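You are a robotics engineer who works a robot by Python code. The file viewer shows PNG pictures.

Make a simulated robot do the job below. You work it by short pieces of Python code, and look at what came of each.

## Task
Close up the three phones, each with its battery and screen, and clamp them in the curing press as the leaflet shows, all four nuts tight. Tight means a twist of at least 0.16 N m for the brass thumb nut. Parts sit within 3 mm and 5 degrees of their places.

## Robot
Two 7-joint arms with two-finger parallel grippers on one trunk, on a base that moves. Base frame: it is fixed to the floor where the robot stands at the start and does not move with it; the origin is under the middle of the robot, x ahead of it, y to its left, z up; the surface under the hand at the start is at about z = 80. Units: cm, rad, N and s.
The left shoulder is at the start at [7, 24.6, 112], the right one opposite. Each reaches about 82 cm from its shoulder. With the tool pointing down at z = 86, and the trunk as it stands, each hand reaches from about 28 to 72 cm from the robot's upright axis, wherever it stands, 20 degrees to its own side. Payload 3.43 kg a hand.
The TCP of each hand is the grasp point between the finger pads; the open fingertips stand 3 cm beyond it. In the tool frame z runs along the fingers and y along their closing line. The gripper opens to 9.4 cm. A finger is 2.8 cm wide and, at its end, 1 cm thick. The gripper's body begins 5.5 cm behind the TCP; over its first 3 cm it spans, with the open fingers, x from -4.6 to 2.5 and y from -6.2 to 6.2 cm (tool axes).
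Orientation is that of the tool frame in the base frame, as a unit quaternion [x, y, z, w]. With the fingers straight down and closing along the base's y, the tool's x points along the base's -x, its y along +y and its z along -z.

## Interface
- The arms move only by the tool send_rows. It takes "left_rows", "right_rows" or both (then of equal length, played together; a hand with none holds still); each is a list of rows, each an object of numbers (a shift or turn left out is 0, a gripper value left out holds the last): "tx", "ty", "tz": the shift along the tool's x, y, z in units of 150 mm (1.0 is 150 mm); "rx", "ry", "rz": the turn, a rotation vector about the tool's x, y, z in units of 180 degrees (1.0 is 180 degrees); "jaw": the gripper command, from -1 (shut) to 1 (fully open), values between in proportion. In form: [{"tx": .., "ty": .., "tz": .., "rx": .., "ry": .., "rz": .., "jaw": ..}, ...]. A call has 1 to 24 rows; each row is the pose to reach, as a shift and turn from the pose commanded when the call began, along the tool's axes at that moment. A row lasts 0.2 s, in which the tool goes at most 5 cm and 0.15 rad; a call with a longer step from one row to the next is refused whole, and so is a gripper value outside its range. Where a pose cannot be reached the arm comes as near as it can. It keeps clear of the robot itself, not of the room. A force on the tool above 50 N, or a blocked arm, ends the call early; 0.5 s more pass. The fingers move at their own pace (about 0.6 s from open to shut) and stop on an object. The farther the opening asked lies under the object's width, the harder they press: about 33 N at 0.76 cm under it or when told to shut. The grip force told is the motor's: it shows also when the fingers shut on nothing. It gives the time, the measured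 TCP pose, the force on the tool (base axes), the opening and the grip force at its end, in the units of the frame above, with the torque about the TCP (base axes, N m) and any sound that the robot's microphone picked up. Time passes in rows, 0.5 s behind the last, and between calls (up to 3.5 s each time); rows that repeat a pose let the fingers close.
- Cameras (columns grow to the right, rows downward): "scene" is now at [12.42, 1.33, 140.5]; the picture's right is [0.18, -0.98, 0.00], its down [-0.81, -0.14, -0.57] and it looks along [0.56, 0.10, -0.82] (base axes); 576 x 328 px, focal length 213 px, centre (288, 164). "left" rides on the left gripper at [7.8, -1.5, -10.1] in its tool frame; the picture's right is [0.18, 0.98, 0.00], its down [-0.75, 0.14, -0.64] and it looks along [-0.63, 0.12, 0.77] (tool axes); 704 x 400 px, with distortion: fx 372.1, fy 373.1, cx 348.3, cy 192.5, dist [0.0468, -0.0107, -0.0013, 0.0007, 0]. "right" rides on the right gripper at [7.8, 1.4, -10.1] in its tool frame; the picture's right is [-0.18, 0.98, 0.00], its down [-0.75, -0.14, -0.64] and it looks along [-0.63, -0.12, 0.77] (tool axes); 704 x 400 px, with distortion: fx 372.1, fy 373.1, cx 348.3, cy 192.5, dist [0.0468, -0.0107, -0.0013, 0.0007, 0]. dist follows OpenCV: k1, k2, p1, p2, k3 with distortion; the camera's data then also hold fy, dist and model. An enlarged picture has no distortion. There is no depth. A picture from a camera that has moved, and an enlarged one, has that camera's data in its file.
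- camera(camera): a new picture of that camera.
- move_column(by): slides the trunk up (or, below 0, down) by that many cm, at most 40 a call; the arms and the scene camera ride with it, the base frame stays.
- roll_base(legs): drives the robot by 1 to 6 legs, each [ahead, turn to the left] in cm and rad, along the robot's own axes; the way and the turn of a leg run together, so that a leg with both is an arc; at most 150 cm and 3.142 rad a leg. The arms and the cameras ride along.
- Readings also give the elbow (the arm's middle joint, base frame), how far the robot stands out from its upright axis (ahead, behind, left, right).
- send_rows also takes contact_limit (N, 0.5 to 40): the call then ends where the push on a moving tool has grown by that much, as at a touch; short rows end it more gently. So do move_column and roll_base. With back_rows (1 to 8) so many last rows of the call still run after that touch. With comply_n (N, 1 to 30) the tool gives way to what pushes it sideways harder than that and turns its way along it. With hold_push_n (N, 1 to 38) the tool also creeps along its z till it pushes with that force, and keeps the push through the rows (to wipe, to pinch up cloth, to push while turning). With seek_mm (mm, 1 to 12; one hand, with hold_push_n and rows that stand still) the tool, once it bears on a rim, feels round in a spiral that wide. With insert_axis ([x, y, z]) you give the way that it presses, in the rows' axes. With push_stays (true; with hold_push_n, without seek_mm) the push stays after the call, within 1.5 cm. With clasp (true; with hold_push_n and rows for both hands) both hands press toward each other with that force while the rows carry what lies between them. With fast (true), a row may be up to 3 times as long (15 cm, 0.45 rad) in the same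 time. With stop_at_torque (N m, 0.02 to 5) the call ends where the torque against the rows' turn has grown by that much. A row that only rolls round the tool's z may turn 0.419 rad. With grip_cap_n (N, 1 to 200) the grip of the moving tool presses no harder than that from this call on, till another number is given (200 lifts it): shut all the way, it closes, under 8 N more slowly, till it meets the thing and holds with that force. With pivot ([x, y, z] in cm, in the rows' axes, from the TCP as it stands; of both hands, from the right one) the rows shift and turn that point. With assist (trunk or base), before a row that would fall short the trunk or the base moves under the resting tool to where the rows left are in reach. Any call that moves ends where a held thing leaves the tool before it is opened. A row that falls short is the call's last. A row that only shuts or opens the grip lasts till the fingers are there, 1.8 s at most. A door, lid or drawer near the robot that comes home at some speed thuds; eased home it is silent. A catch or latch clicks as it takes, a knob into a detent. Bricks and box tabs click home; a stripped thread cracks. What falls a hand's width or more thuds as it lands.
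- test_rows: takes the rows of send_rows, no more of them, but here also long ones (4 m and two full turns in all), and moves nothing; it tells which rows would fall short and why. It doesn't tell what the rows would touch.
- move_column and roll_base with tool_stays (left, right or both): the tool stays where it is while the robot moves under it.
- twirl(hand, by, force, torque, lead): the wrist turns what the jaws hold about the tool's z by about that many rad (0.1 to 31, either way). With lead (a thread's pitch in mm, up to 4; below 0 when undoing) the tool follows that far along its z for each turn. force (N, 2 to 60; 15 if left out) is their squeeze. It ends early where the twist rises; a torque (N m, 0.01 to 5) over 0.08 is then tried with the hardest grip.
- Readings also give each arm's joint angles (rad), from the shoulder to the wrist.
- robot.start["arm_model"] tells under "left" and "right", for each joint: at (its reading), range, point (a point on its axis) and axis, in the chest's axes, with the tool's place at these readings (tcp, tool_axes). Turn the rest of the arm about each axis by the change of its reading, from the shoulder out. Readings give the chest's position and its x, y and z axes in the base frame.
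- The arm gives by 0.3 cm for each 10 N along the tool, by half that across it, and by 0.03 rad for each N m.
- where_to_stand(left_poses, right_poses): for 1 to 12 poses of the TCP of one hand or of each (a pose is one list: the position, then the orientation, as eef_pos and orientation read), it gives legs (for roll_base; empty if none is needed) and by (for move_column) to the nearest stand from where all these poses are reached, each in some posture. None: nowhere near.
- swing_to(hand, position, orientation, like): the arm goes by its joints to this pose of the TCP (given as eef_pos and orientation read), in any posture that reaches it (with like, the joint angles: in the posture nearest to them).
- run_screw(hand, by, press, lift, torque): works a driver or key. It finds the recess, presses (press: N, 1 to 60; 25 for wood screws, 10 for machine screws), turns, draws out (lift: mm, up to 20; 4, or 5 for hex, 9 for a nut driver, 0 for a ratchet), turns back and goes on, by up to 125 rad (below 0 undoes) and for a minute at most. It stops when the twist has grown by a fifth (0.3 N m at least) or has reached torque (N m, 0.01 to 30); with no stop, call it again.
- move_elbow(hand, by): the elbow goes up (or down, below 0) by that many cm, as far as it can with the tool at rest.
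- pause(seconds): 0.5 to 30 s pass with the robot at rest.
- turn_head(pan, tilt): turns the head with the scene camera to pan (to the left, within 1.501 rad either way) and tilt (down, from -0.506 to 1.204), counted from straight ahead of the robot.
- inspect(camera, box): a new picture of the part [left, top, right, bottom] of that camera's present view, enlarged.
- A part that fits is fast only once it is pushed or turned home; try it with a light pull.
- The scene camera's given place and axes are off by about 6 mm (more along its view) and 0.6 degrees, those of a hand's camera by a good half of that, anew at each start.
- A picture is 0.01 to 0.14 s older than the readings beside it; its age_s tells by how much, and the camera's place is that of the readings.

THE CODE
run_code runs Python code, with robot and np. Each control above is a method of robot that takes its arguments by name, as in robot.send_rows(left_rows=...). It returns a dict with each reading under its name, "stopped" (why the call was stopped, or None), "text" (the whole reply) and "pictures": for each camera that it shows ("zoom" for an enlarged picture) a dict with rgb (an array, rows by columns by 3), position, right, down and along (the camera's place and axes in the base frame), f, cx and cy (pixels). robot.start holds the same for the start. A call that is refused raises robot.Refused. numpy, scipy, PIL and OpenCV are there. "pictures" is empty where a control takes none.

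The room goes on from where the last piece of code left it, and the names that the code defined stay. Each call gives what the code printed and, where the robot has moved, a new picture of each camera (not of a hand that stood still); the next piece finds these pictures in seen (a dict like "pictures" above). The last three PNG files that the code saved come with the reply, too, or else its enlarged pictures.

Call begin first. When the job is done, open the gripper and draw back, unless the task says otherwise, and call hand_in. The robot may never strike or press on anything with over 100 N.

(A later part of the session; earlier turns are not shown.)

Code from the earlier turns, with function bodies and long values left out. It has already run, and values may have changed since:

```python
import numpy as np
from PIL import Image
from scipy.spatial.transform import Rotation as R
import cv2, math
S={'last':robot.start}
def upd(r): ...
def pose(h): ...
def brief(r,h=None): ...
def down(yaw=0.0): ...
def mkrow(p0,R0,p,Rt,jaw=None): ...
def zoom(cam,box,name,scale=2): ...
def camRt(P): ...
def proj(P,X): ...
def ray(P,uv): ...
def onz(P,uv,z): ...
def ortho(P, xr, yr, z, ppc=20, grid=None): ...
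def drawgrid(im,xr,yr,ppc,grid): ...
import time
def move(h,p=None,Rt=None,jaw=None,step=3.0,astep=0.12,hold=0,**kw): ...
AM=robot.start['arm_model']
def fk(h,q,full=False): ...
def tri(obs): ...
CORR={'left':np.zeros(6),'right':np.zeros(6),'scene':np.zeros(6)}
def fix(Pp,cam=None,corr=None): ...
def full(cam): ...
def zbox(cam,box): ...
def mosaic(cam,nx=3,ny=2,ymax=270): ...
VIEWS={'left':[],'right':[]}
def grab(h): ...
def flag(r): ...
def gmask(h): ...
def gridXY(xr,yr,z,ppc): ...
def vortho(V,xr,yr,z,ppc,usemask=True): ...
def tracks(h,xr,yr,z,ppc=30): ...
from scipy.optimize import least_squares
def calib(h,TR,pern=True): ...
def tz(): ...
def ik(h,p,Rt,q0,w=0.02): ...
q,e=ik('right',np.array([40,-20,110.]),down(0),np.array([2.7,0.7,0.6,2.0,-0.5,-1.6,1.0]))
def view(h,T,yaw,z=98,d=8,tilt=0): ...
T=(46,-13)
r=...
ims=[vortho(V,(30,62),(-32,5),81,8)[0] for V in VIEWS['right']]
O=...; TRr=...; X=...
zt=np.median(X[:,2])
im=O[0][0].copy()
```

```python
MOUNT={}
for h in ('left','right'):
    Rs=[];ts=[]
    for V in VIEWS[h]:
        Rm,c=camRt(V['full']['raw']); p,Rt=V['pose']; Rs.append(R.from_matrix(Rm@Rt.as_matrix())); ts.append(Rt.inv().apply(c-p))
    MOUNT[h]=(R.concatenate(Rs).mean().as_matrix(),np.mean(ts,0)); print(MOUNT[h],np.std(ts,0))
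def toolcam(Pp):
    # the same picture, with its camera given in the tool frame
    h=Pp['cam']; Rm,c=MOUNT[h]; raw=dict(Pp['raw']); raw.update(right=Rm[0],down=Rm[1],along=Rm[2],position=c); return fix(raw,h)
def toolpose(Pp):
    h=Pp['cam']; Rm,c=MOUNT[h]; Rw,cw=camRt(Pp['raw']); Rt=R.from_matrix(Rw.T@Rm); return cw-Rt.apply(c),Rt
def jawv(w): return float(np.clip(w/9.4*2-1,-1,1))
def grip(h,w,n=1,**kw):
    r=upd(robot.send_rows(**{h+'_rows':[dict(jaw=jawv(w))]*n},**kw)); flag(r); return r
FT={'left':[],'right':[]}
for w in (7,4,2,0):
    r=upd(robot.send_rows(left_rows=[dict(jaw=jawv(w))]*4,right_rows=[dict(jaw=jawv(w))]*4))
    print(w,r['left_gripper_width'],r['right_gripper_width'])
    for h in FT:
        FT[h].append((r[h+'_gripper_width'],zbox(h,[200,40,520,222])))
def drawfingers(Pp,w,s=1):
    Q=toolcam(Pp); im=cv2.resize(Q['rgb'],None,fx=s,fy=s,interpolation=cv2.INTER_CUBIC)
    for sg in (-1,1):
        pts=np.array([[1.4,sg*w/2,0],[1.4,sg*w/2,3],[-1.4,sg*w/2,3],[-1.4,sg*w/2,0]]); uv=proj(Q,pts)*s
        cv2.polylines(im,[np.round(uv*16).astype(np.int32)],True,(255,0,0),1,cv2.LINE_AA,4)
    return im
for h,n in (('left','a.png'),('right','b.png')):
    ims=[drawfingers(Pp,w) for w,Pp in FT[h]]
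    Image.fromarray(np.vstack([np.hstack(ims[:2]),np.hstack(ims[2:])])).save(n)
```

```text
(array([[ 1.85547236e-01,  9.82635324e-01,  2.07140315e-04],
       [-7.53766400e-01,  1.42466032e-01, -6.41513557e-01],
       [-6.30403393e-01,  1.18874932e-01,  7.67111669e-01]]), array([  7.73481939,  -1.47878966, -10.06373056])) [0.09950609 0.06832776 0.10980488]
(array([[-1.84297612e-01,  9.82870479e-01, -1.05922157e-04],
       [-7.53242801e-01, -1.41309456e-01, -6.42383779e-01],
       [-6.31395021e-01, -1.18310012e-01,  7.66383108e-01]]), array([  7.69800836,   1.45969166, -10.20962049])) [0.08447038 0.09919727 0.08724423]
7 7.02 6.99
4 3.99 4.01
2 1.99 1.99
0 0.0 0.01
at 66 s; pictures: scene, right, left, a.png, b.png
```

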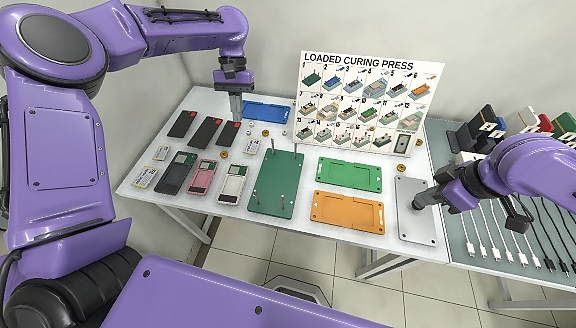

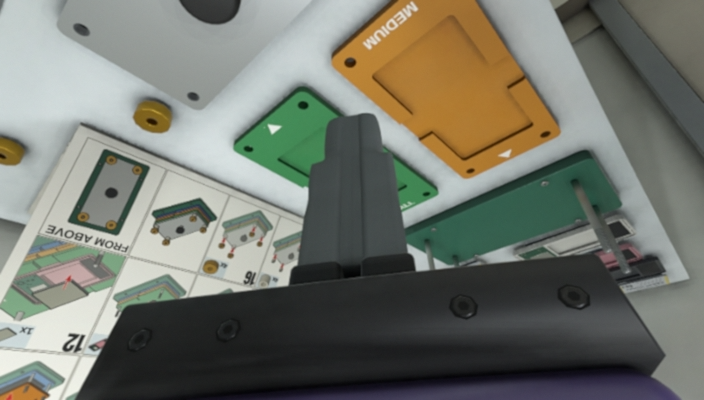

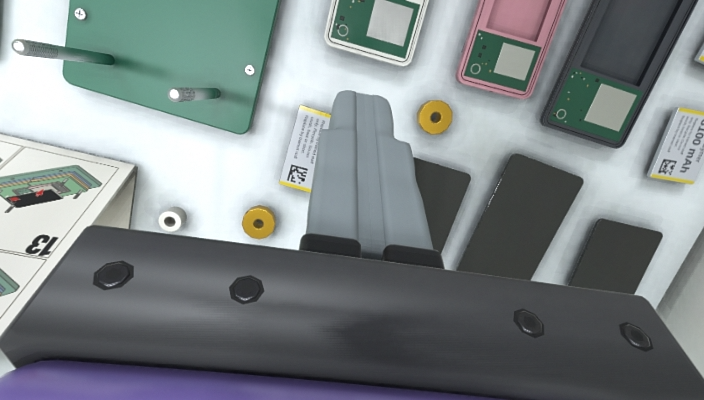

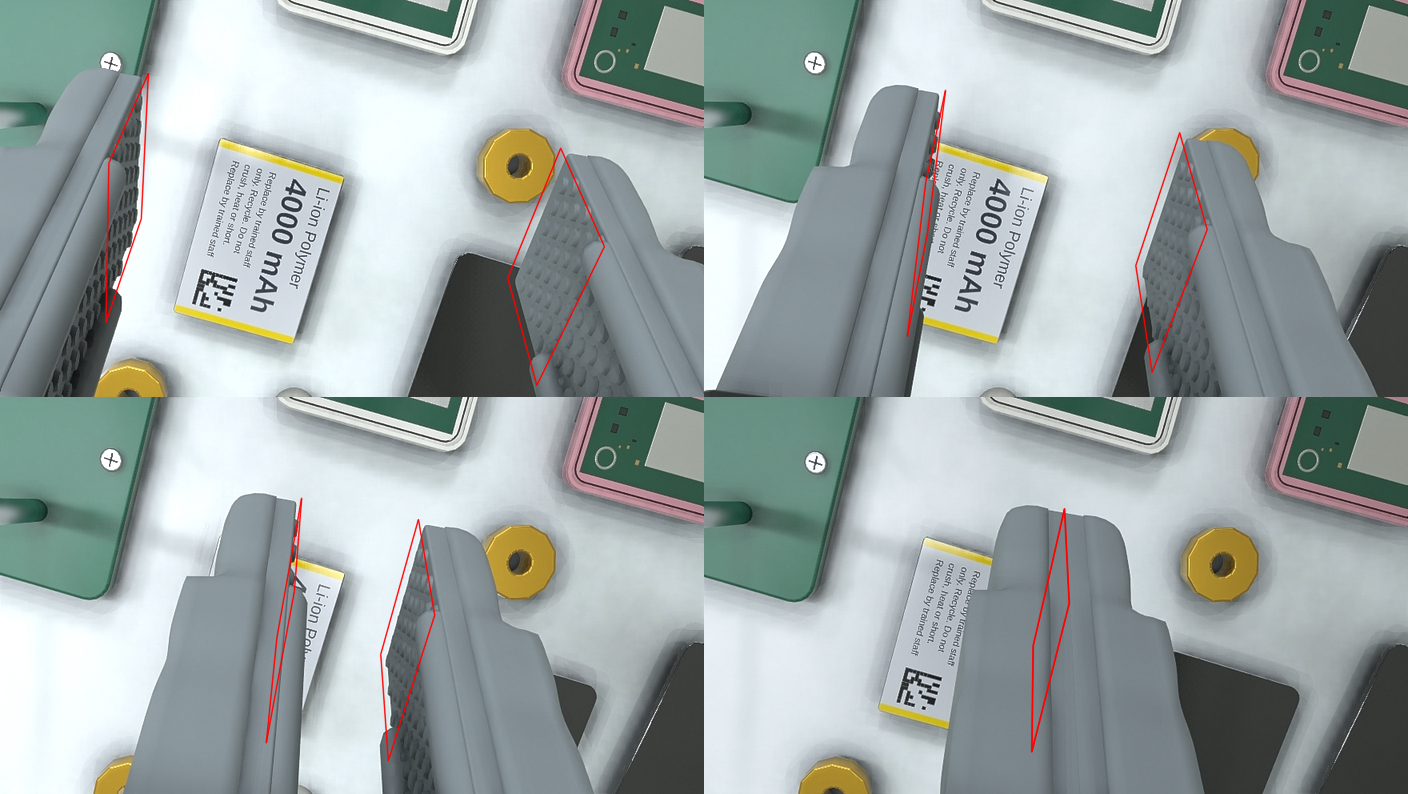

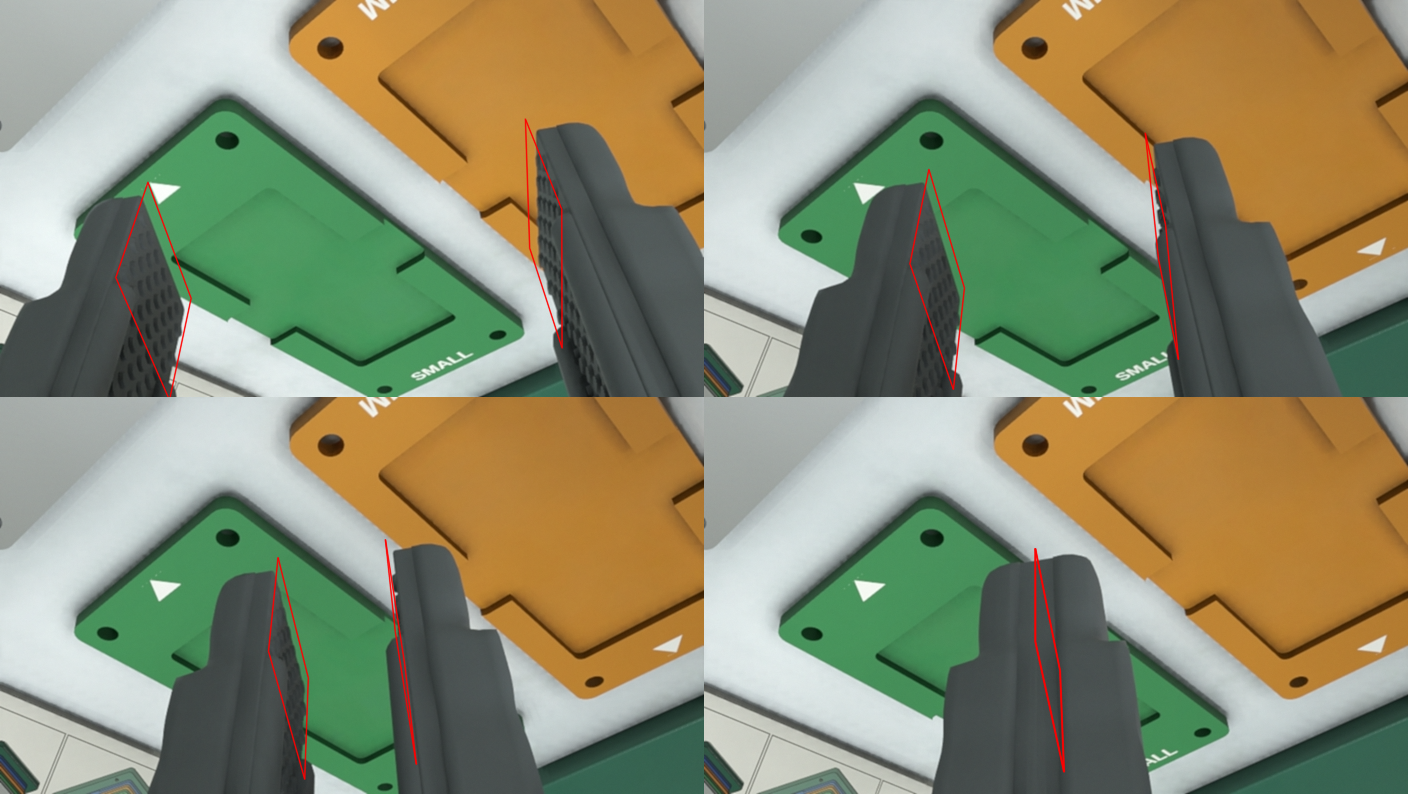

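```python
obs={'left':[[(139,76),(568,154)],[(234,93),(483,139)],[(296,104),(425,129)]],'right':[[(141,196),(537,130)],[(220,183),(451,144)],[(273,175),(393,154)]]}
for h in obs:
    def f(k):
        e=[]
        for (w,Pp),o in zip(FT[h],obs[h]):
            Q=toolcam(Pp)
            for sg,uv in zip((-1,1),o): e+=list(proj(Q,[k[0],k[1]+sg*(w/2+k[3]),k[2]])-uv)
        return e
    s=least_squares(f,[1.4,0,3,0]); print(h,s.x.round(3),np.round(s.fun,1))
def touch(h,dz,lim=3.0,step=0.15,**kw):
    p0,R0=pose(h); n=min(24,int(np.ceil(abs(dz)/step)))
    rows=[mkrow(p0,R0,p0+[0,0,-dz*i/n],R0) for i in range(1,n+1)]
    r=upd(robot.send_rows(**{h+'_rows':rows},contact_limit=lim,**kw)); flag(r); brief(r,h); return r
r=move('left',[48.5,27,95],down(0)); 
r=move('left',[49.3,28,85.3],down(0),hold=2); brief(r,'left')
```

```text
left [ 1.422e+00 -1.000e-03  2.766e+00  9.300e-02] [ 0.4  0.4  0.8  0.   0.1  0.5 -0.3 -0.5 -0.8  0.6 -0.2 -1. ]
right [1.365 0.034 2.568 0.093] [-0.1 -0.1 -0.1  0.4 -0.7 -0.1 -0.3  0.7  0.6 -1.1  0.6  0.1]
left t 68.5 p [49.24, 27.86, 85.22] q [-0.002, 1.0, 0.0, -0.001] F [-0.6, 0.1, -0.5] M [-0.01, 0.03, -0.01] w 0.0 gf 25.2 stop None
at 68 s; pictures: scene, left
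```

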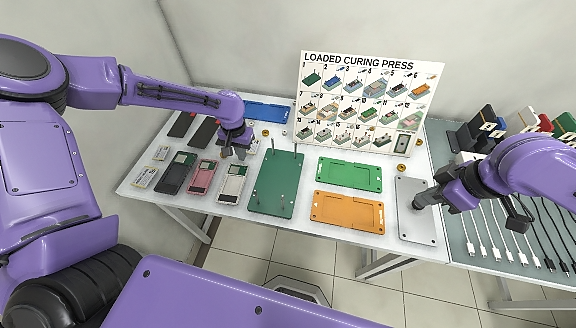

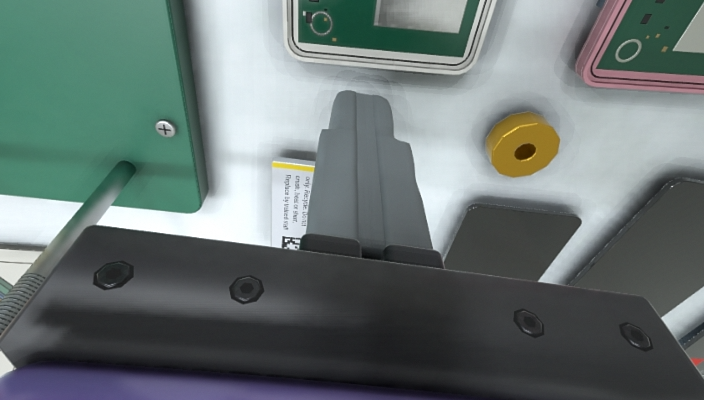

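```python
r=move('left',[50.0,28.5,84.0],down(0),hold=1); brief(r,'left')
r=touch('left',1.6,lim=3,step=0.07)
print(r['text'])
r=upd(robot.pause(seconds=1)); brief(r,'left'); F=full('left'); print(toolpose(F)[0])
```

```text
left t 69.2 p [50.05, 28.52, 84.06] q [-0.002, 1.0, 0.0, -0.001] F [-0.6, -0.5, -0.1] M [0.0, 0.0, 0.03] w 0.0 gf 26.0 stop None
STOPPED: stopped in row 18 (left hand): the force on the tool changed by as much as was asked; the commanded pose now lies on the row's line, as far along as the tool got
  >> stopped in row 18 (left hand): the force on the tool changed by as much as was asked; the commanded pose now lies on the row's line, as far along as the tool got
left t 73.4 p [50.17, 28.46, 83.07] q [-0.002, 1.0, 0.0, -0.001] F [-0.1, 0.2, 1.1] M [0.03, -0.04, -0.02] w 0.0 gf 25.6 stop stopped in row 18 (left hand): the force on the tool changed by as much as was asked; the commanded pose now lies on the row's line, as far along as the tool got
time_s: 73.4
left_eef_pos: [50.17, 28.46, 83.07]
left_orientation: [-0.002, 1.0, 0.0, -0.001]
left_wrist_force: [-0.1, 0.2, 1.1]
left_moment: [0.03, -0.04, -0.02]
left_gripper_width: 0.0
left_gripper_force: 25.6
left_joint angles: [2.166, 0.7, 0.469, 1.759, -0.876, -1.018, 0.923]
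left_elbow: [27.43, 42.39, 122.58]
right_eef_pos: [40.2, -23.25, 97.19]
right_orientation: [-0.497, 0.857, 0.069, 0.116]
right_wrist_force: [-1.3, 0.4, 0.0]
right_moment: [-0.01, 0.02, 0.03]
right_gripper_width: 0.01
right_gripper_force: 26.0
right_joint angles: [2.227, 1.351, 1.002, 2.302, -0.937, -1.51, 0.291]
right_elbow: [14.9, -52.42, 116.02]
left joints allow a turn about the tool's z of: [4.189, -3.316]
trunk travel left (down, up): [-70.0, 14.0]
robot x, y, heading: [0.14, -0.35, 0.001]
stands out: [56.2, 27.2, 50.2, 59.5]
chest position: [-0.01, 0.06, 111.96]
chest axes: [[1.0, 0.0, 0.0], [0.0, 1.0, 0.0], [0.0, 0.0, 1.0]]
head pan, tilt: [0.251, 0.981]
stopped in row 18 (left hand): the force on the tool changed by as much as was asked; the commanded pose now lies on the row's line, as far along as the tool got
left t 74.4 p [50.17, 28.46, 83.07] q [-0.002, 1.0, 0.0, -0.001] F [-0.6, -0.7, 0.1] M [0.0, -0.03, 0.0] w 0.0 gf 25.4 stop None
[50.12738287 28.59816017 82.97110616]
at 74 s; pictures: scene, left
```

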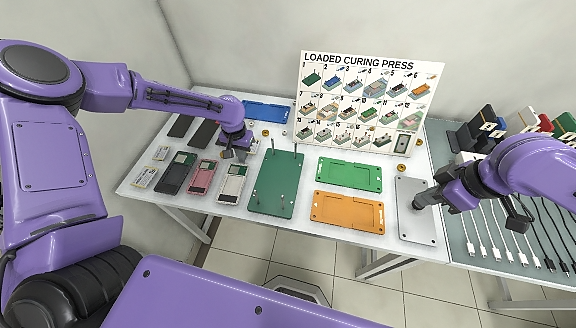

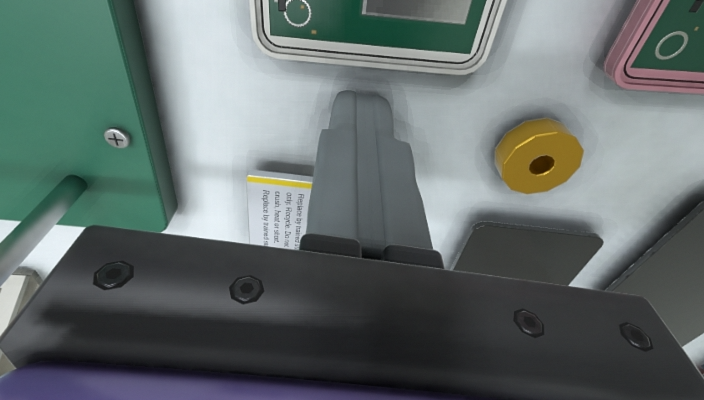

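```python
for h,dz in (('left',3-2.766),('right',3-2.568)):
    CORR[h]=CORR[h].copy(); CORR[h][3:]+=MOUNT[h][0]@np.array([0,0,dz]); print(CORR[h])
r=move('left',[50,28.5,93],down(0))
r=move('left',[45,33,90],down(35),jaw=1,hold=3); brief(r,'left')
def zat(cam,X,half=None,zf=4):
    F=full(cam); uv=proj(F,np.array(X,float)); H,W=F['rgb'].shape[:2]; w=W/zf/2; hh=H/zf/2
    u=np.clip(uv[0],w,W-w); v=np.clip(uv[1],hh,H-hh)
    return zbox(cam,[round(u-w),round(v-hh),round(u+w),round(v+hh)])
def save(im,name,s=1):
    if isinstance(im,dict): im=im['rgb']
    if s!=1: im=cv2.resize(im,None,fx=s,fy=s,interpolation=cv2.INTER_CUBIC)
    Image.fromarray(im).save(name)
save(zat('left',[53,37,80.5],zf=4),'a.png',1.5)
save(zat('left',[51,44,80.5],zf=4),'b.png',1.5)
```

```text
[ 0.00155712  0.00697572  0.00511802 -0.15390955  0.11149521  0.70280381]
[ 0.00559896  0.00219794  0.00299442 -0.30053942 -0.60098825 -0.3493446 ]
left t 77.6 p [44.8, 32.67, 90.06] q [-0.303, 0.953, -0.001, -0.001] F [1.0, 0.3, 0.8] M [-0.02, 0.0, -0.01] w 9.42 gf 0.0 stop None
at 78 s; pictures: scene, left, a.png, b.png
```

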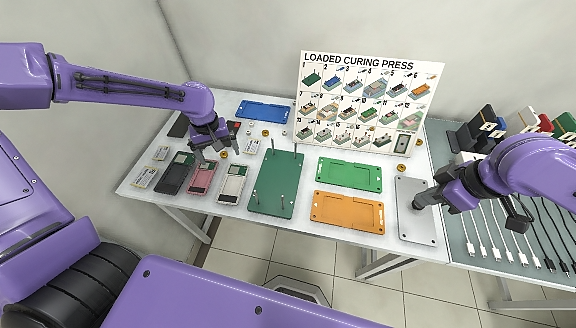

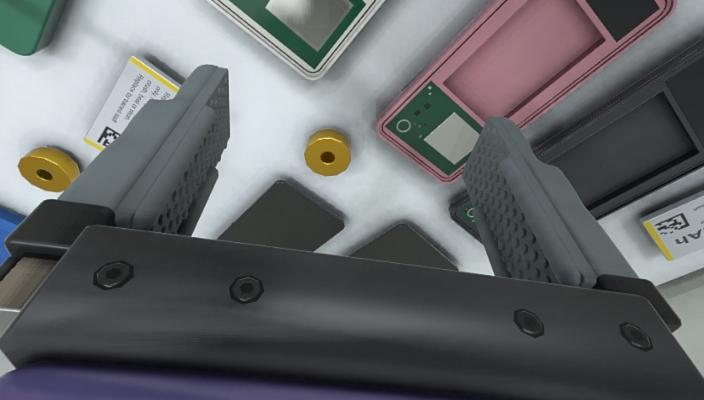

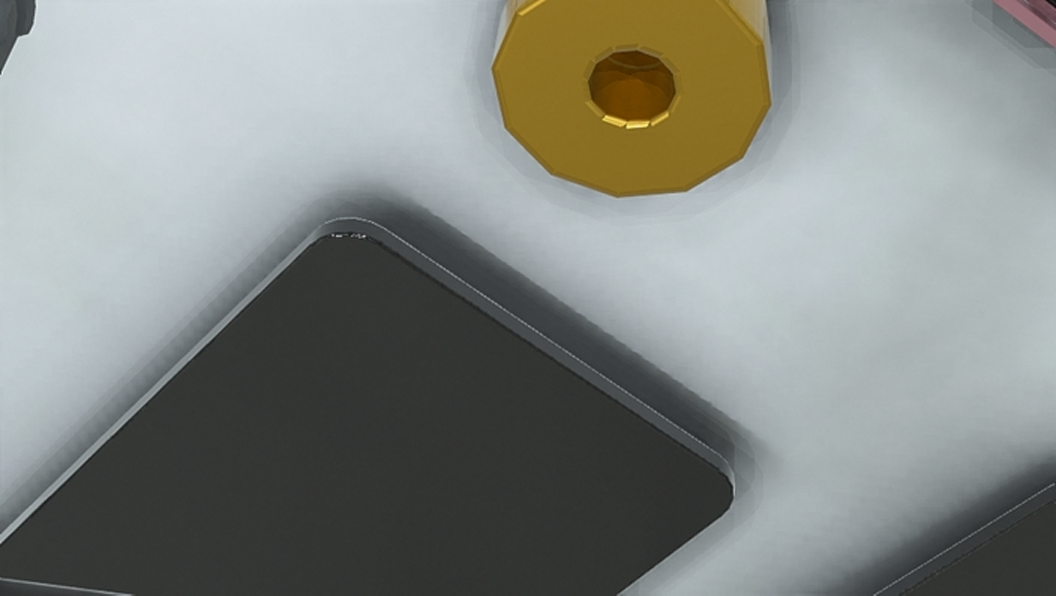

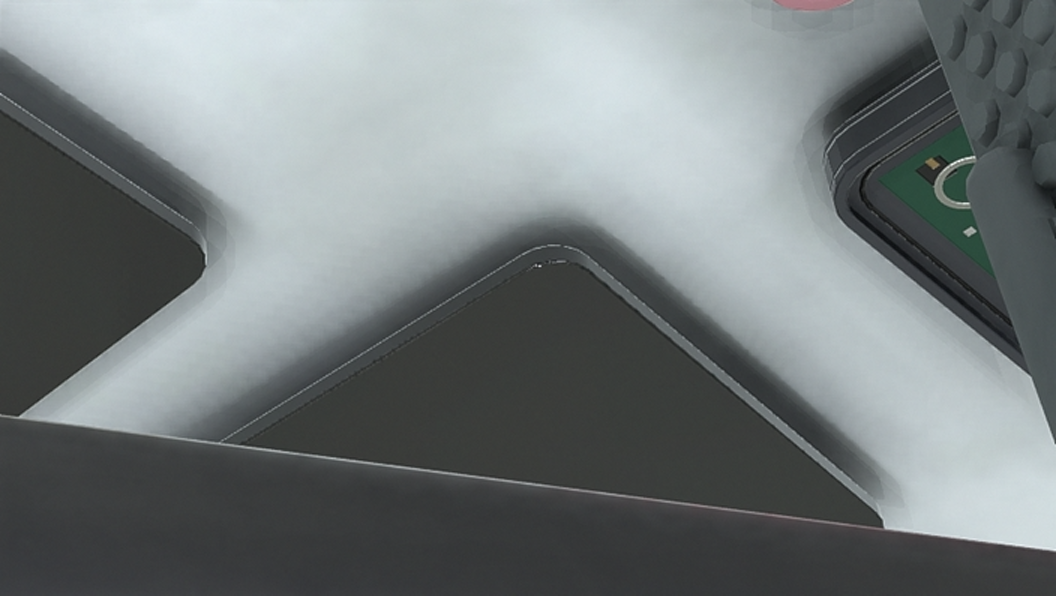

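```python
def family(h,p,Rt,q0=None,js=(0.2,0.5,0.8,1.1,1.4),ch=None):
    ch=np.array(S['last']['chest position']) if ch is None else np.array(ch); Rc=np.array(S['last']['chest axes']).T
    lo,hi=np.array(AM[h]['range']).T; q0=np.array(S['last'][h+'_joint angles']) if q0 is None else q0
    for j2 in js:
        def f(q):
            pp,Rm=fk(h,q); return np.r_[(Rc@pp+ch-p),20*R.from_matrix(Rc@Rm@Rt.as_matrix().T).as_rotvec(),0.3*(q[1]-j2)]
        s=least_squares(f,np.clip(q0,lo+1e-3,hi-1e-3),bounds=(lo,hi)); _,_,pts,_=fk(h,s.x,True)
        print('  ',s.x.round(2),'err %.2f'%np.linalg.norm(s.fun[:6]),'elbow',(Rc@pts[3]+ch).round(1))
print(S['last']['left_elbow'],S['last']['stands out'])
for p in ([35,55.5,83.3],[59,56,83.3],[39,46.5,83.3],[44,13.6,86]):
    print(p); family('left',np.array(p),down(0))
print('blue'); family('left',np.array([69.5,31,83.5]),down(90))
```

```text
[20.21, 44.75, 128.52] [50.9, 27.2, 52.7, 59.5]
[35, 55.5, 83.3]
   [ 2.19  0.2  -0.84  1.84  1.16 -0.83 -1.28] err 0.00 elbow [ 30.9  32.6 126.5]
   [ 2.48  0.5  -0.67  1.84  0.33 -0.6  -0.81] err 0.00 elbow [ 23.8  40.2 130. ]
   [ 2.76  0.8  -0.6   1.84 -0.47 -0.69 -0.18] err 0.00 elbow [ 16.2  46.6 128.7]
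   [ 2.97  0.98 -0.62  1.84 -0.77 -0.86  0.09] err 0.00 elbow [ 11.9  49.8 125.9]
   [ 2.97  0.98 -0.62  1.84 -0.77 -0.86  0.09] err 0.00 elbow [ 11.9  49.8 125.9]
[59, 56, 83.3]
   [ 1.39  0.22 -1.57  0.58  2.24 -1.74 -0.28] err 0.00 elbow [ 34.1  34.  106.9]
   [ 1.74  0.5  -0.2   0.58  0.51 -1.35 -0.19] err 0.00 elbow [ 32.2  39.1 113.4]
   [ 1.59  0.8   0.96  0.58 -0.61 -1.51  0.13] err 0.00 elbow [ 28.9  43.8 110.8]
   [ 1.39  0.84  1.57  0.58 -1.02 -1.67  0.23] err 0.00 elbow [ 28.   44.4 108.1]
   [ 1.39  0.85  1.57  0.58 -1.02 -1.67  0.24] err 0.01 elbow [ 28.   44.4 108.1]
[39, 46.5, 83.3]
   [ 2.38  0.2  -0.55  1.96  0.68 -0.57 -0.87] err 0.00 elbow [ 28.2  32.  130.6]
   [ 2.55  0.5  -0.42  1.96 -0.17 -0.53 -0.22] err 0.00 elbow [ 23.1  39.6 131.1]
   [ 2.7   0.8  -0.34  1.96 -0.74 -0.73  0.28] err 0.00 elbow [ 17.8  46.2 128.4]
   [ 2.87  1.1  -0.3   1.96 -1.02 -1.02  0.55] err 0.00 elbow [ 13.   50.9 123.1]
   [ 2.97  1.22 -0.32  1.96 -1.09 -1.16  0.62] err 0.00 elbow [ 11.3  52.2 120.3]
[44, 13.6, 86]
   [ 2.37  0.2   0.45  1.98 -0.61 -0.74  1.09] err 0.00 elbow [ 28.9  29.2 130.6]
   [ 2.16  0.5   0.71  1.98 -0.94 -1.06  1.42] err 0.00 elbow [ 30.1  36.9 124.8]
   [ 1.43  0.8   1.52  1.98 -1.17 -1.77  1.74] err 0.00 elbow [ 29.   43.4 108.8]
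   [ 1.38  0.8   1.57  1.98 -1.18 -1.81  1.76] err 0.00 elbow [ 28.8  43.4 107.9]
   [ 1.38  0.8   1.57  1.98 -1.18 -1.81  1.76] err 0.00 elbow [ 28.8  43.4 107.9]
blue
   [ 1.51  0.15  0.56  0.19 -0.1  -1.58  1.99] err 0.65 elbow [ 35.6  27.6 107.6]
   [ 1.46  0.19  1.19  0.19 -0.7  -1.63  2.04] err 0.65 elbow [ 35.6  27.6 107.6]
   [ 1.43  0.2   1.44  0.19 -0.94 -1.66  2.06] err 0.65 elbow [ 35.6  27.6 107.6]
   [ 1.42  0.2   1.52  0.2  -1.02 -1.67  2.07] err 0.65 elbow [ 35.6  27.7 107.6]
   [ 1.42  0.21  1.55  0.2  -1.04 -1.67  2.07] err 0.65 elbow [ 35.6  27.7 107.6]
at 78 s; pictures: none, as the robot has not moved
```

```python
r=move('left',[45,33,100],down(0))
n0=len(VIEWS['left'])
for T,yaw,z,d,tilt in (((60,36),0,100,7,0),((72,30),0,101,14,0),((70,28),-40,101,8,0),((59,50),20,101,7,0),((55,50),80,100,7,0),((39,51),80,100,7,0),((40,48),0,101,1,15),((40,34),0,101,1,15),((44,14),0,103,2,12),((44,14),-80,102,7,0)):
    r=view('left',T,yaw,z,d,tilt); V=grab('left')
    if r['stopped'] or r['stands out'][2]>61: print('halt'); break
ims=[vortho(V,(28,84),(4,62),80.8,5)[0] for V in VIEWS['left'][n0:]]
while len(ims)<10: ims.append(ims[0]*0)
Image.fromarray(np.vstack([np.hstack(ims[:5]),np.hstack(ims[5:10])])).save('a.png')
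```

```text
left t 80.7 p [52.84, 35.96, 99.84] q [-0.002, 1.0, 0.002, -0.003] F [0.1, 0.1, 0.2] M [-0.01, -0.01, -0.04] w 9.42 gf 0.1 stop None
    [2.519, 0.778, 0.417, 1.599, -0.497, -1.489, 0.77] [59.0, 27.2, 51.8, 59.5]
left t 82.2 p [58.35, 29.85, 101.13] q [0.001, 1.0, -0.001, 0.001] F [-0.5, -0.3, -0.2] M [-0.03, 0.0, 0.0] w 9.42 gf 0.1 stop None
    [2.342, 0.574, 0.555, 1.37, -0.374, -1.52, 0.787] [64.3, 27.2, 46.7, 59.5]
left t 84.3 p [63.59, 33.42, 100.94] q [0.339, 0.941, 0.001, -0.001] F [-0.3, 0.8, 0.2] M [-0.01, -0.01, -0.02] w 9.42 gf 0.0 stop None
    [2.091, 0.543, 0.761, 0.979, -0.389, -1.721, 0.04] [69.7, 27.2, 45.4, 59.5]
left t 87.0 p [52.58, 47.55, 100.86] q [-0.17, 0.985, -0.002, -0.001] F [-0.4, -0.1, 0.5] M [0.01, 0.0, -0.03] w 9.42 gf 0.1 stop None
    [2.546, 0.925, 0.34, 1.393, -0.492, -1.618, 0.881] [58.4, 27.2, 55.1, 59.4]
left t 89.7 p [53.81, 43.27, 100.21] q [-0.643, 0.766, 0.001, 0.001] F [-0.7, 1.1, -0.5] M [0.01, -0.01, 0.05] w 9.42 gf 0.0 stop None
    [2.567, 0.668, 0.14, 1.442, -0.297, -1.401, 1.827] [60.2, 27.2, 49.9, 59.5]
left t 91.9 p [37.73, 44.03, 99.89] q [-0.643, 0.766, 0.0, 0.004] F [-0.3, -0.1, 0.3] M [0.02, -0.02, -0.01] w 9.42 gf 0.2 stop None
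    [2.965, 0.162, -0.536, 2.084, 0.185, -0.953, 1.14] [44.9, 27.2, 49.5, 59.5]
left t 95.2 p [39.1, 48.0, 100.95] q [0.0, 0.991, -0.003, -0.132] F [0.4, 0.0, 0.4] M [0.01, -0.01, -0.02] w 9.42 gf 0.1 stop None
    [2.826, 0.354, -0.445, 1.763, 0.091, -1.41, 0.037] [49.2, 27.2, 54.3, 59.5]
left t 97.2 p [39.09, 34.04, 100.86] q [0.0, 0.991, 0.0, -0.132] F [0.8, -0.4, -0.2] M [-0.02, -0.02, 0.04] w 9.42 gf 0.0 stop None
    [2.885, 0.145, -0.199, 2.002, 0.213, -1.323, 0.241] [49.2, 27.2, 40.1, 59.5]
left t 99.5 p [41.78, 13.91, 103.13] q [-0.001, 0.994, -0.001, -0.105] F [-0.6, 0.6, -0.2] M [0.02, -0.03, 0.01] w 9.42 gf 0.1 stop None
    [2.866, -0.113, 0.236, 1.901, 0.489, -1.36, 0.585] [51.8, 27.2, 30.9, 59.5]
left t 102.8 p [42.81, 20.99, 102.06] q [0.645, 0.764, 0.003, 0.0] F [0.0, -0.5, 0.0] M [-0.02, 0.01, -0.01] w 9.42 gf 0.0 stop None
    [2.887, 0.353, 0.29, 2.073, -0.195, -1.131, -0.581] [49.2, 27.2, 40.6, 59.5]
at 103 s; pictures: scene, left, a.png
```

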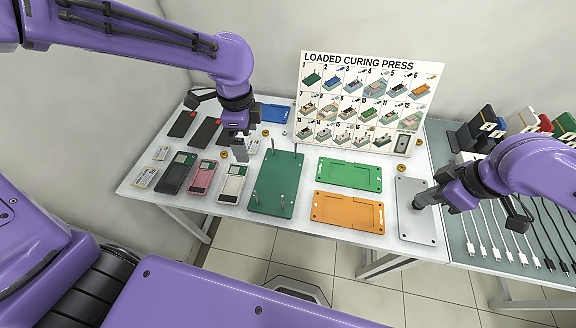

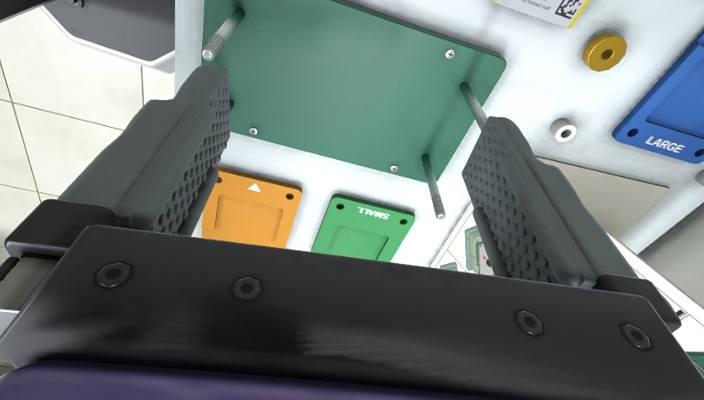

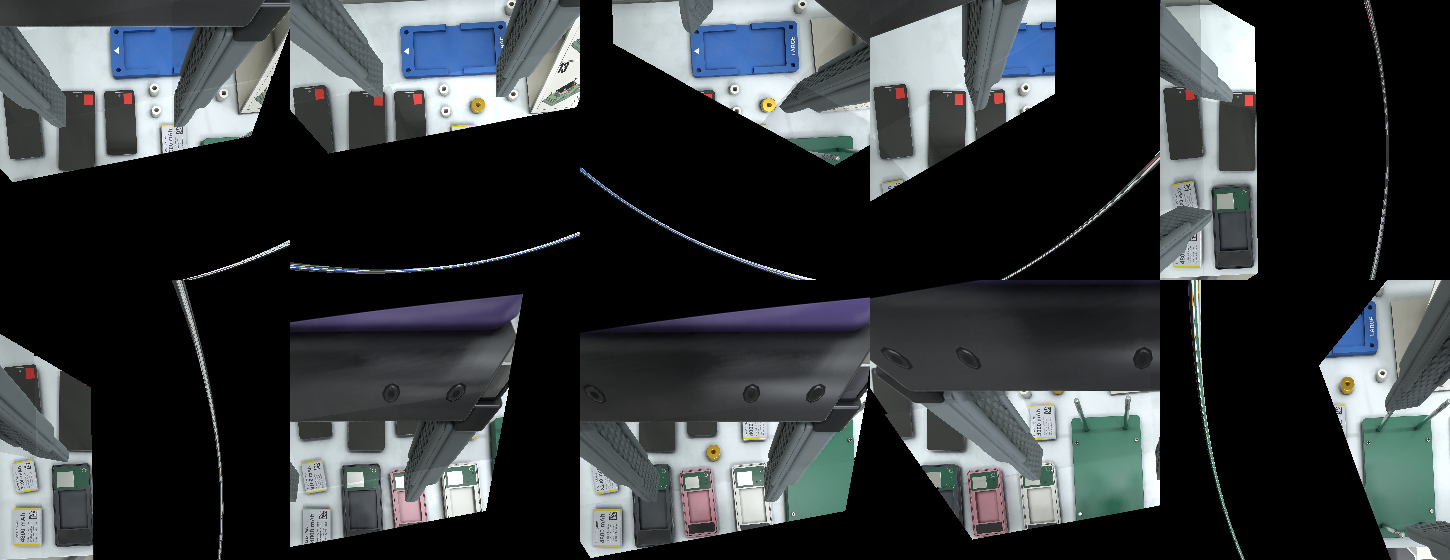

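```python
TIPOBS=obs
def tipres(h,k):
    e=[]
    for (w,Pp),o in zip(FT[h],TIPOBS[h]):
        Rm,c=MOUNT[h]; raw=dict(Pp['raw']); raw.update(right=Rm[0],down=Rm[1],along=Rm[2],position=c); Q=fix(raw,h,k)
        for sg,uv in zip((-1,1),o): e+=list(proj(Q,[1.39,sg*(w/2+0.093),3.0])-uv)
    return np.array(e)
def calib(h,TR):
    Vs=VIEWS[h]; n=len(Vs)
    ti=np.array([i for i,t in enumerate(TR) for o in t]); vi=np.array([o[0] for t in TR for o in t]); xy=np.array([o[1] for t in TR for o in t])
    wts=np.ones(len(ti)); raws=[camRt(fix(V['full'],corr=np.zeros(6))) for V in Vs]; R0s=np.array([a for a,b in raws]); c0s=np.array([b for a,b in raws])
    def solve(k):
        pe=k[6:].reshape(n,6)
        Rs=R.from_rotvec(k[:3]).as_matrix()@R0s@R.from_rotvec(pe[:,:3]).as_matrix(); cs=c0s+np.einsum('nij,i->nj',R0s,k[3:6])+pe[:,3:]
        Rs=Rs[vi]; cs=cs[vi]
        d=np.einsum('ni,nij->nj',np.c_[xy,np.ones(len(xy))],Rs); d/=np.linalg.norm(d,axis=1)[:,None]
        M=(np.eye(3)-d[:,:,None]*d[:,None,:])*(wts**2+1e-6)[:,None,None]; A=np.zeros((len(TR),3,3)); b=np.zeros((len(TR),3))
        np.add.at(A,ti,M); np.add.at(b,ti,np.einsum('nij,nj->ni',M,cs)); X=np.linalg.solve(A,b[...,None])[...,0]
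        Y=np.einsum('nij,nj->ni',Rs,X[ti]-cs); return X,(Y[:,:2]/Y[:,2:]-xy)*1126
    def res(k):
        X,e=solve(k); pe=k[6:].reshape(n,6)
        return np.r_[(e*wts[:,None]).ravel()/0.5,(pe[:,:3]/0.0012).ravel(),(pe[:,3:]/0.06).ravel(),k[:3]/0.006,k[3:6]/0.5,tipres(h,k[:6])/1.5]
    k=np.r_[CORR[h],np.zeros(6*n)]
    for it in range(4):
        s=least_squares(res,k,x_scale=np.tile([1e-3]*3+[0.03]*3,n+1),max_nfev=8); k=s.x; X,e=solve(k); en=np.linalg.norm(e,axis=1); wts=1/(1+(en/0.8)**2)
    cov=np.linalg.inv(s.jac.T@s.jac); pe=k[6:].reshape(n,6)
    print('n',len(TR),len(ti),'med err',np.median(en).round(2),'corr',k[:6].round(4),'sd',np.sqrt(np.diag(cov))[:6].round(4),'pose sd',pe.std(0).round(4),'tip',np.abs(tipres(h,k[:6])).max().round(1))
    CORR[h]=k[:6].copy()
    for V,e_ in zip(Vs,pe):
        for Pp in [V['full']]+V['tiles']: Pp['raw']['adj']=e_.copy()
    good=np.array([np.median(en[ti==i])<0.6 for i in range(len(TR))])
    return k,X[good]
_fix0=fix
def fix(Pp,cam=None,corr=None):
    Q=_fix0(Pp,cam,corr); e=Q['raw'].get('adj')
    if e is not None and corr is None:
        Rm,c=camRt(Q); Rm=Rm@R.from_rotvec(e[:3]).as_matrix(); Q.update(right=Rm[0],down=Rm[1],along=Rm[2],position=c+e[3:])
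    return Q
t0=time.time()
TRl,O=tracks('left',(29,84),(4,62),80.9,ppc=25); print(time.time()-t0)
k,XL=calib('left',TRl); print(time.time()-t0)
k,XR=calib('right',TRr); print(np.percentile(XR[:,2],[10,25,50,75,90]))
ims=np.array([o[0] for o in O]); ms=np.array([cv2.erode(o[1],np.ones((9,9),np.uint8))>0 for o in O])
def medmos(ims,ms):
    a=np.where(ms[...,None],ims.astype(np.float32),np.nan); return np.nan_to_num(np.nanmedian(a,0)).astype(np.uint8)
im=medmos(ims,ms); occ=np.zeros(im.shape[:2],np.uint8)
for x in XL:
    u,v=int((62-x[1])*25),int((84-x[0])*25)
    if 0<=u<im.shape[1] and 0<=v<im.shape[0] and not occ[v,u]:
        cv2.circle(im,(u,v),2,(255,0,0),-1); cv2.putText(im,'%.2f'%(x[2]-80),(u,v),0,0.45,(255,0,255),1); cv2.rectangle(occ,(u-40,v-16),(u+40,v+16),1,-1)
save(im,'a.png')
```

```text
28.810297966003418
n 350 1700 med err 0.09 corr [ 0.0011  0.0072  0.0046 -0.1614  0.138   0.7592] sd [0.0004 0.0007 0.0009 0.012  0.0163 0.0367] pose sd [0.0008 0.001  0.0006 0.0605 0.0523 0.051 ] tip 1.6
33.175755739212036
n 133 719 med err 0.15 corr [ 0.0056  0.0018  0.003  -0.3361 -0.607  -0.3434] sd [0.0006 0.0012 0.0014 0.0188 0.0188 0.0609] pose sd [0.0007 0.0008 0.0007 0.0697 0.0767 0.0375] tip 1.7
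[80.84439342 80.88188029 80.8920529  80.91206833 80.97424561]
code23:46: RuntimeWarning: All-NaN slice encountered
  a=np.where(ms[...,None],ims.astype(np.float32),np.nan); return np.nan_to_num(np.nanmedian(a,0)).astype(np.uint8)
at 103 s; pictures: a.png
```

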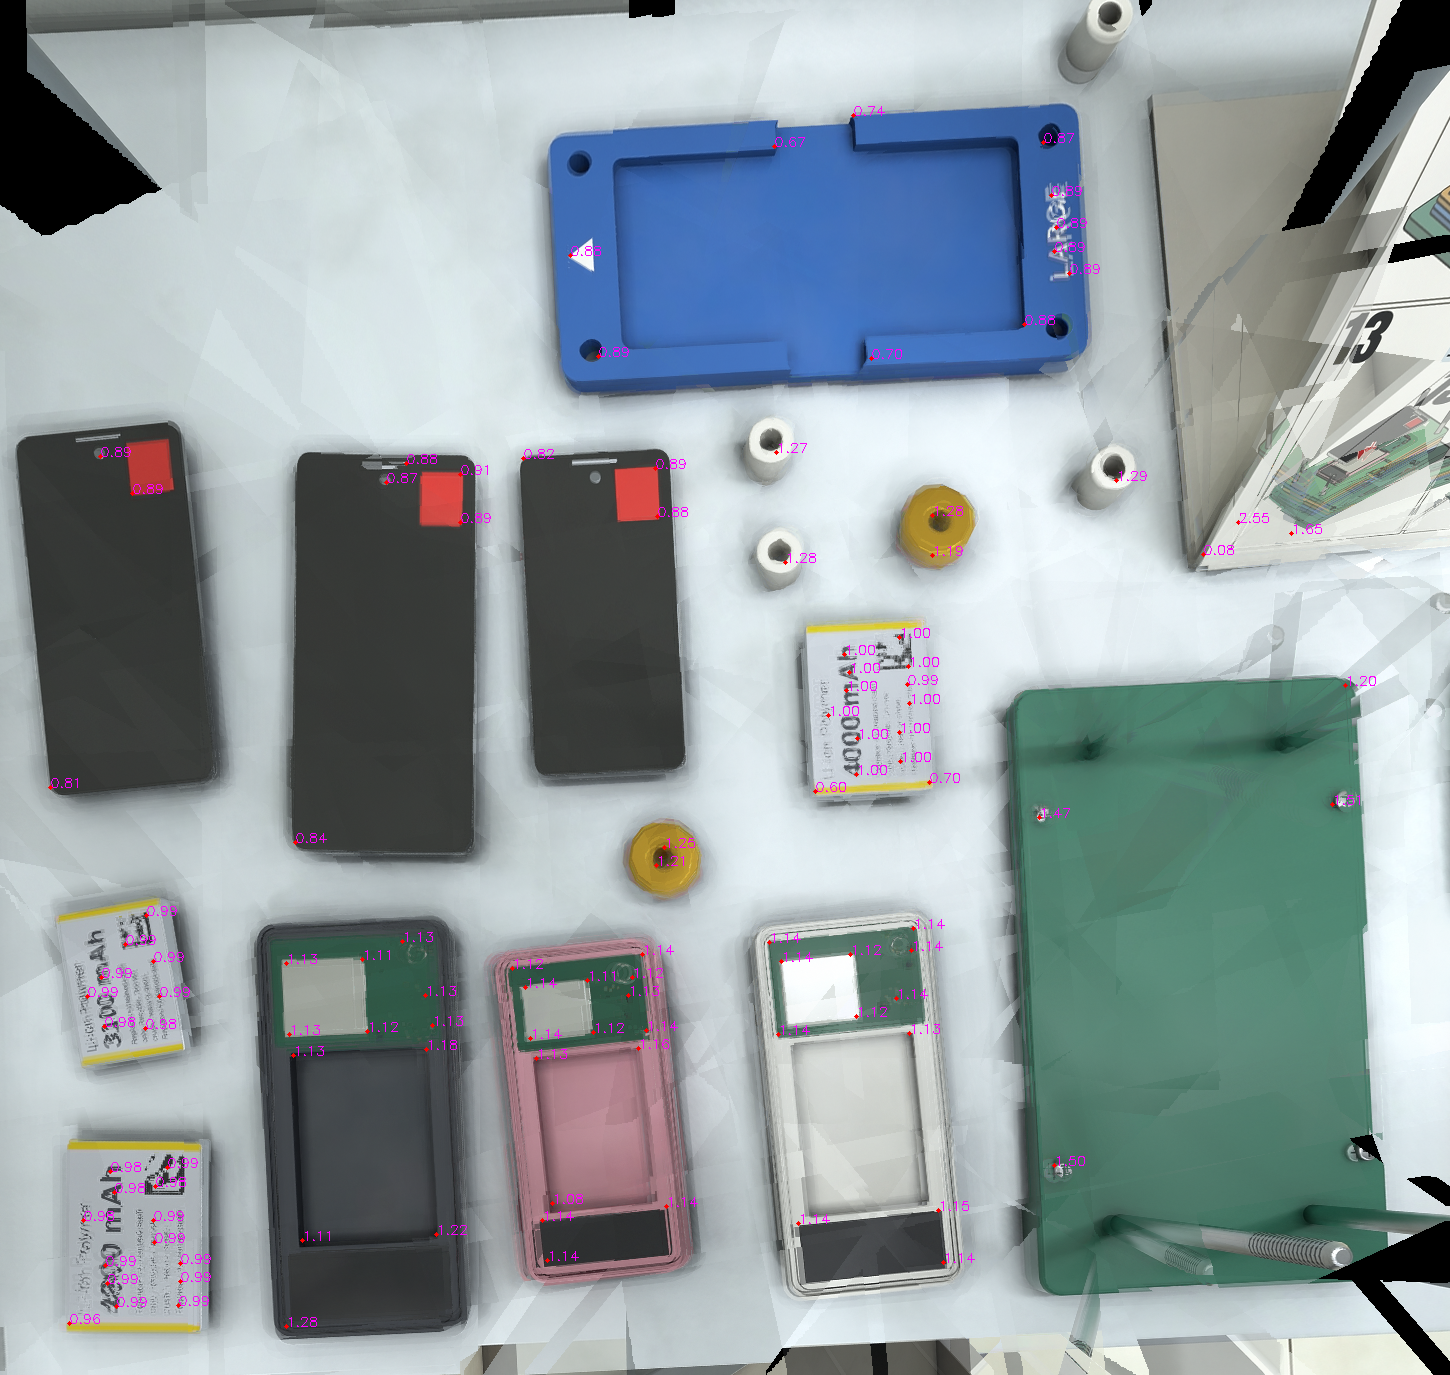

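```python
def test(h,p,Rt,n=6):
    p0,R0=pose(h); rv=(R0.inv()*Rt).as_rotvec(); p=np.array(p,float)
    rows=[mkrow(p0,R0,p0+(p-p0)*i/n,R0*R.from_rotvec(rv*i/n)) for i in range(1,n+1)]
    r=robot.test_rows(**{h+'_rows':rows}); print(r['text']); return r
r=move('left',[44,30,102],down(20))
Rt=down(80)*R.from_euler('y',-45,degrees=True)
r=move('left',[44,36,98],down(80)); 
test('left',[44,37,95],Rt)
```

```text
every row is in reach
at 108 s; pictures: scene, left
```

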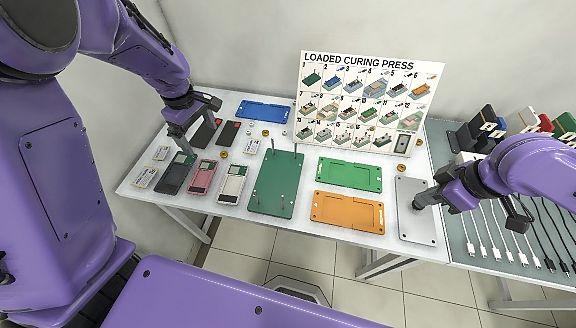

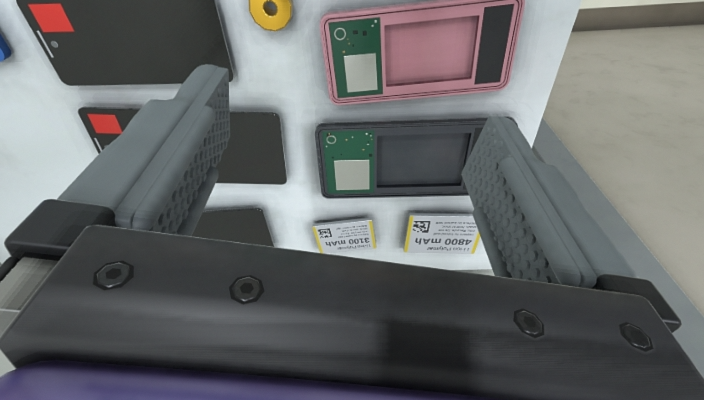

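```python
r=move('left',[44,37,95],Rt); print(r['left_joint angles'],r['stands out'])
r=move('left',[44,38,88.5],Rt,hold=3,contact_limit=8); brief(r,'left'); print(r['left_joint angles'],r['stands out'])
A=zat('left',[44.5,55,80.5],zf=5); B=zat('left',[52,44,80.5],zf=4); C=zat('left',[38,45,80.5],zf=3)
save(A['rgb'][::-1,::-1],'a.png',1.5); save(B['rgb'][::-1,::-1],'b.png',1.5); save(C['rgb'][::-1,::-1],'c.png',1.5)
```

```text
[2.658, -0.237, -0.072, 2.166, -0.81, -0.75, 2.513] [50.3, 27.2, 41.1, 59.5]
left t 114.8 p [44.24, 38.11, 88.64] q [-0.594, 0.706, 0.248, 0.294] F [0.3, 0.2, -0.8] M [-0.03, 0.01, -0.02] w 9.42 gf 0.0 stop None
[2.44, -0.255, -0.119, 2.105, -0.97, -0.667, 2.707] [50.5, 27.2, 42.1, 59.5]
at 115 s; pictures: scene, left, a.png, b.png, c.png
```

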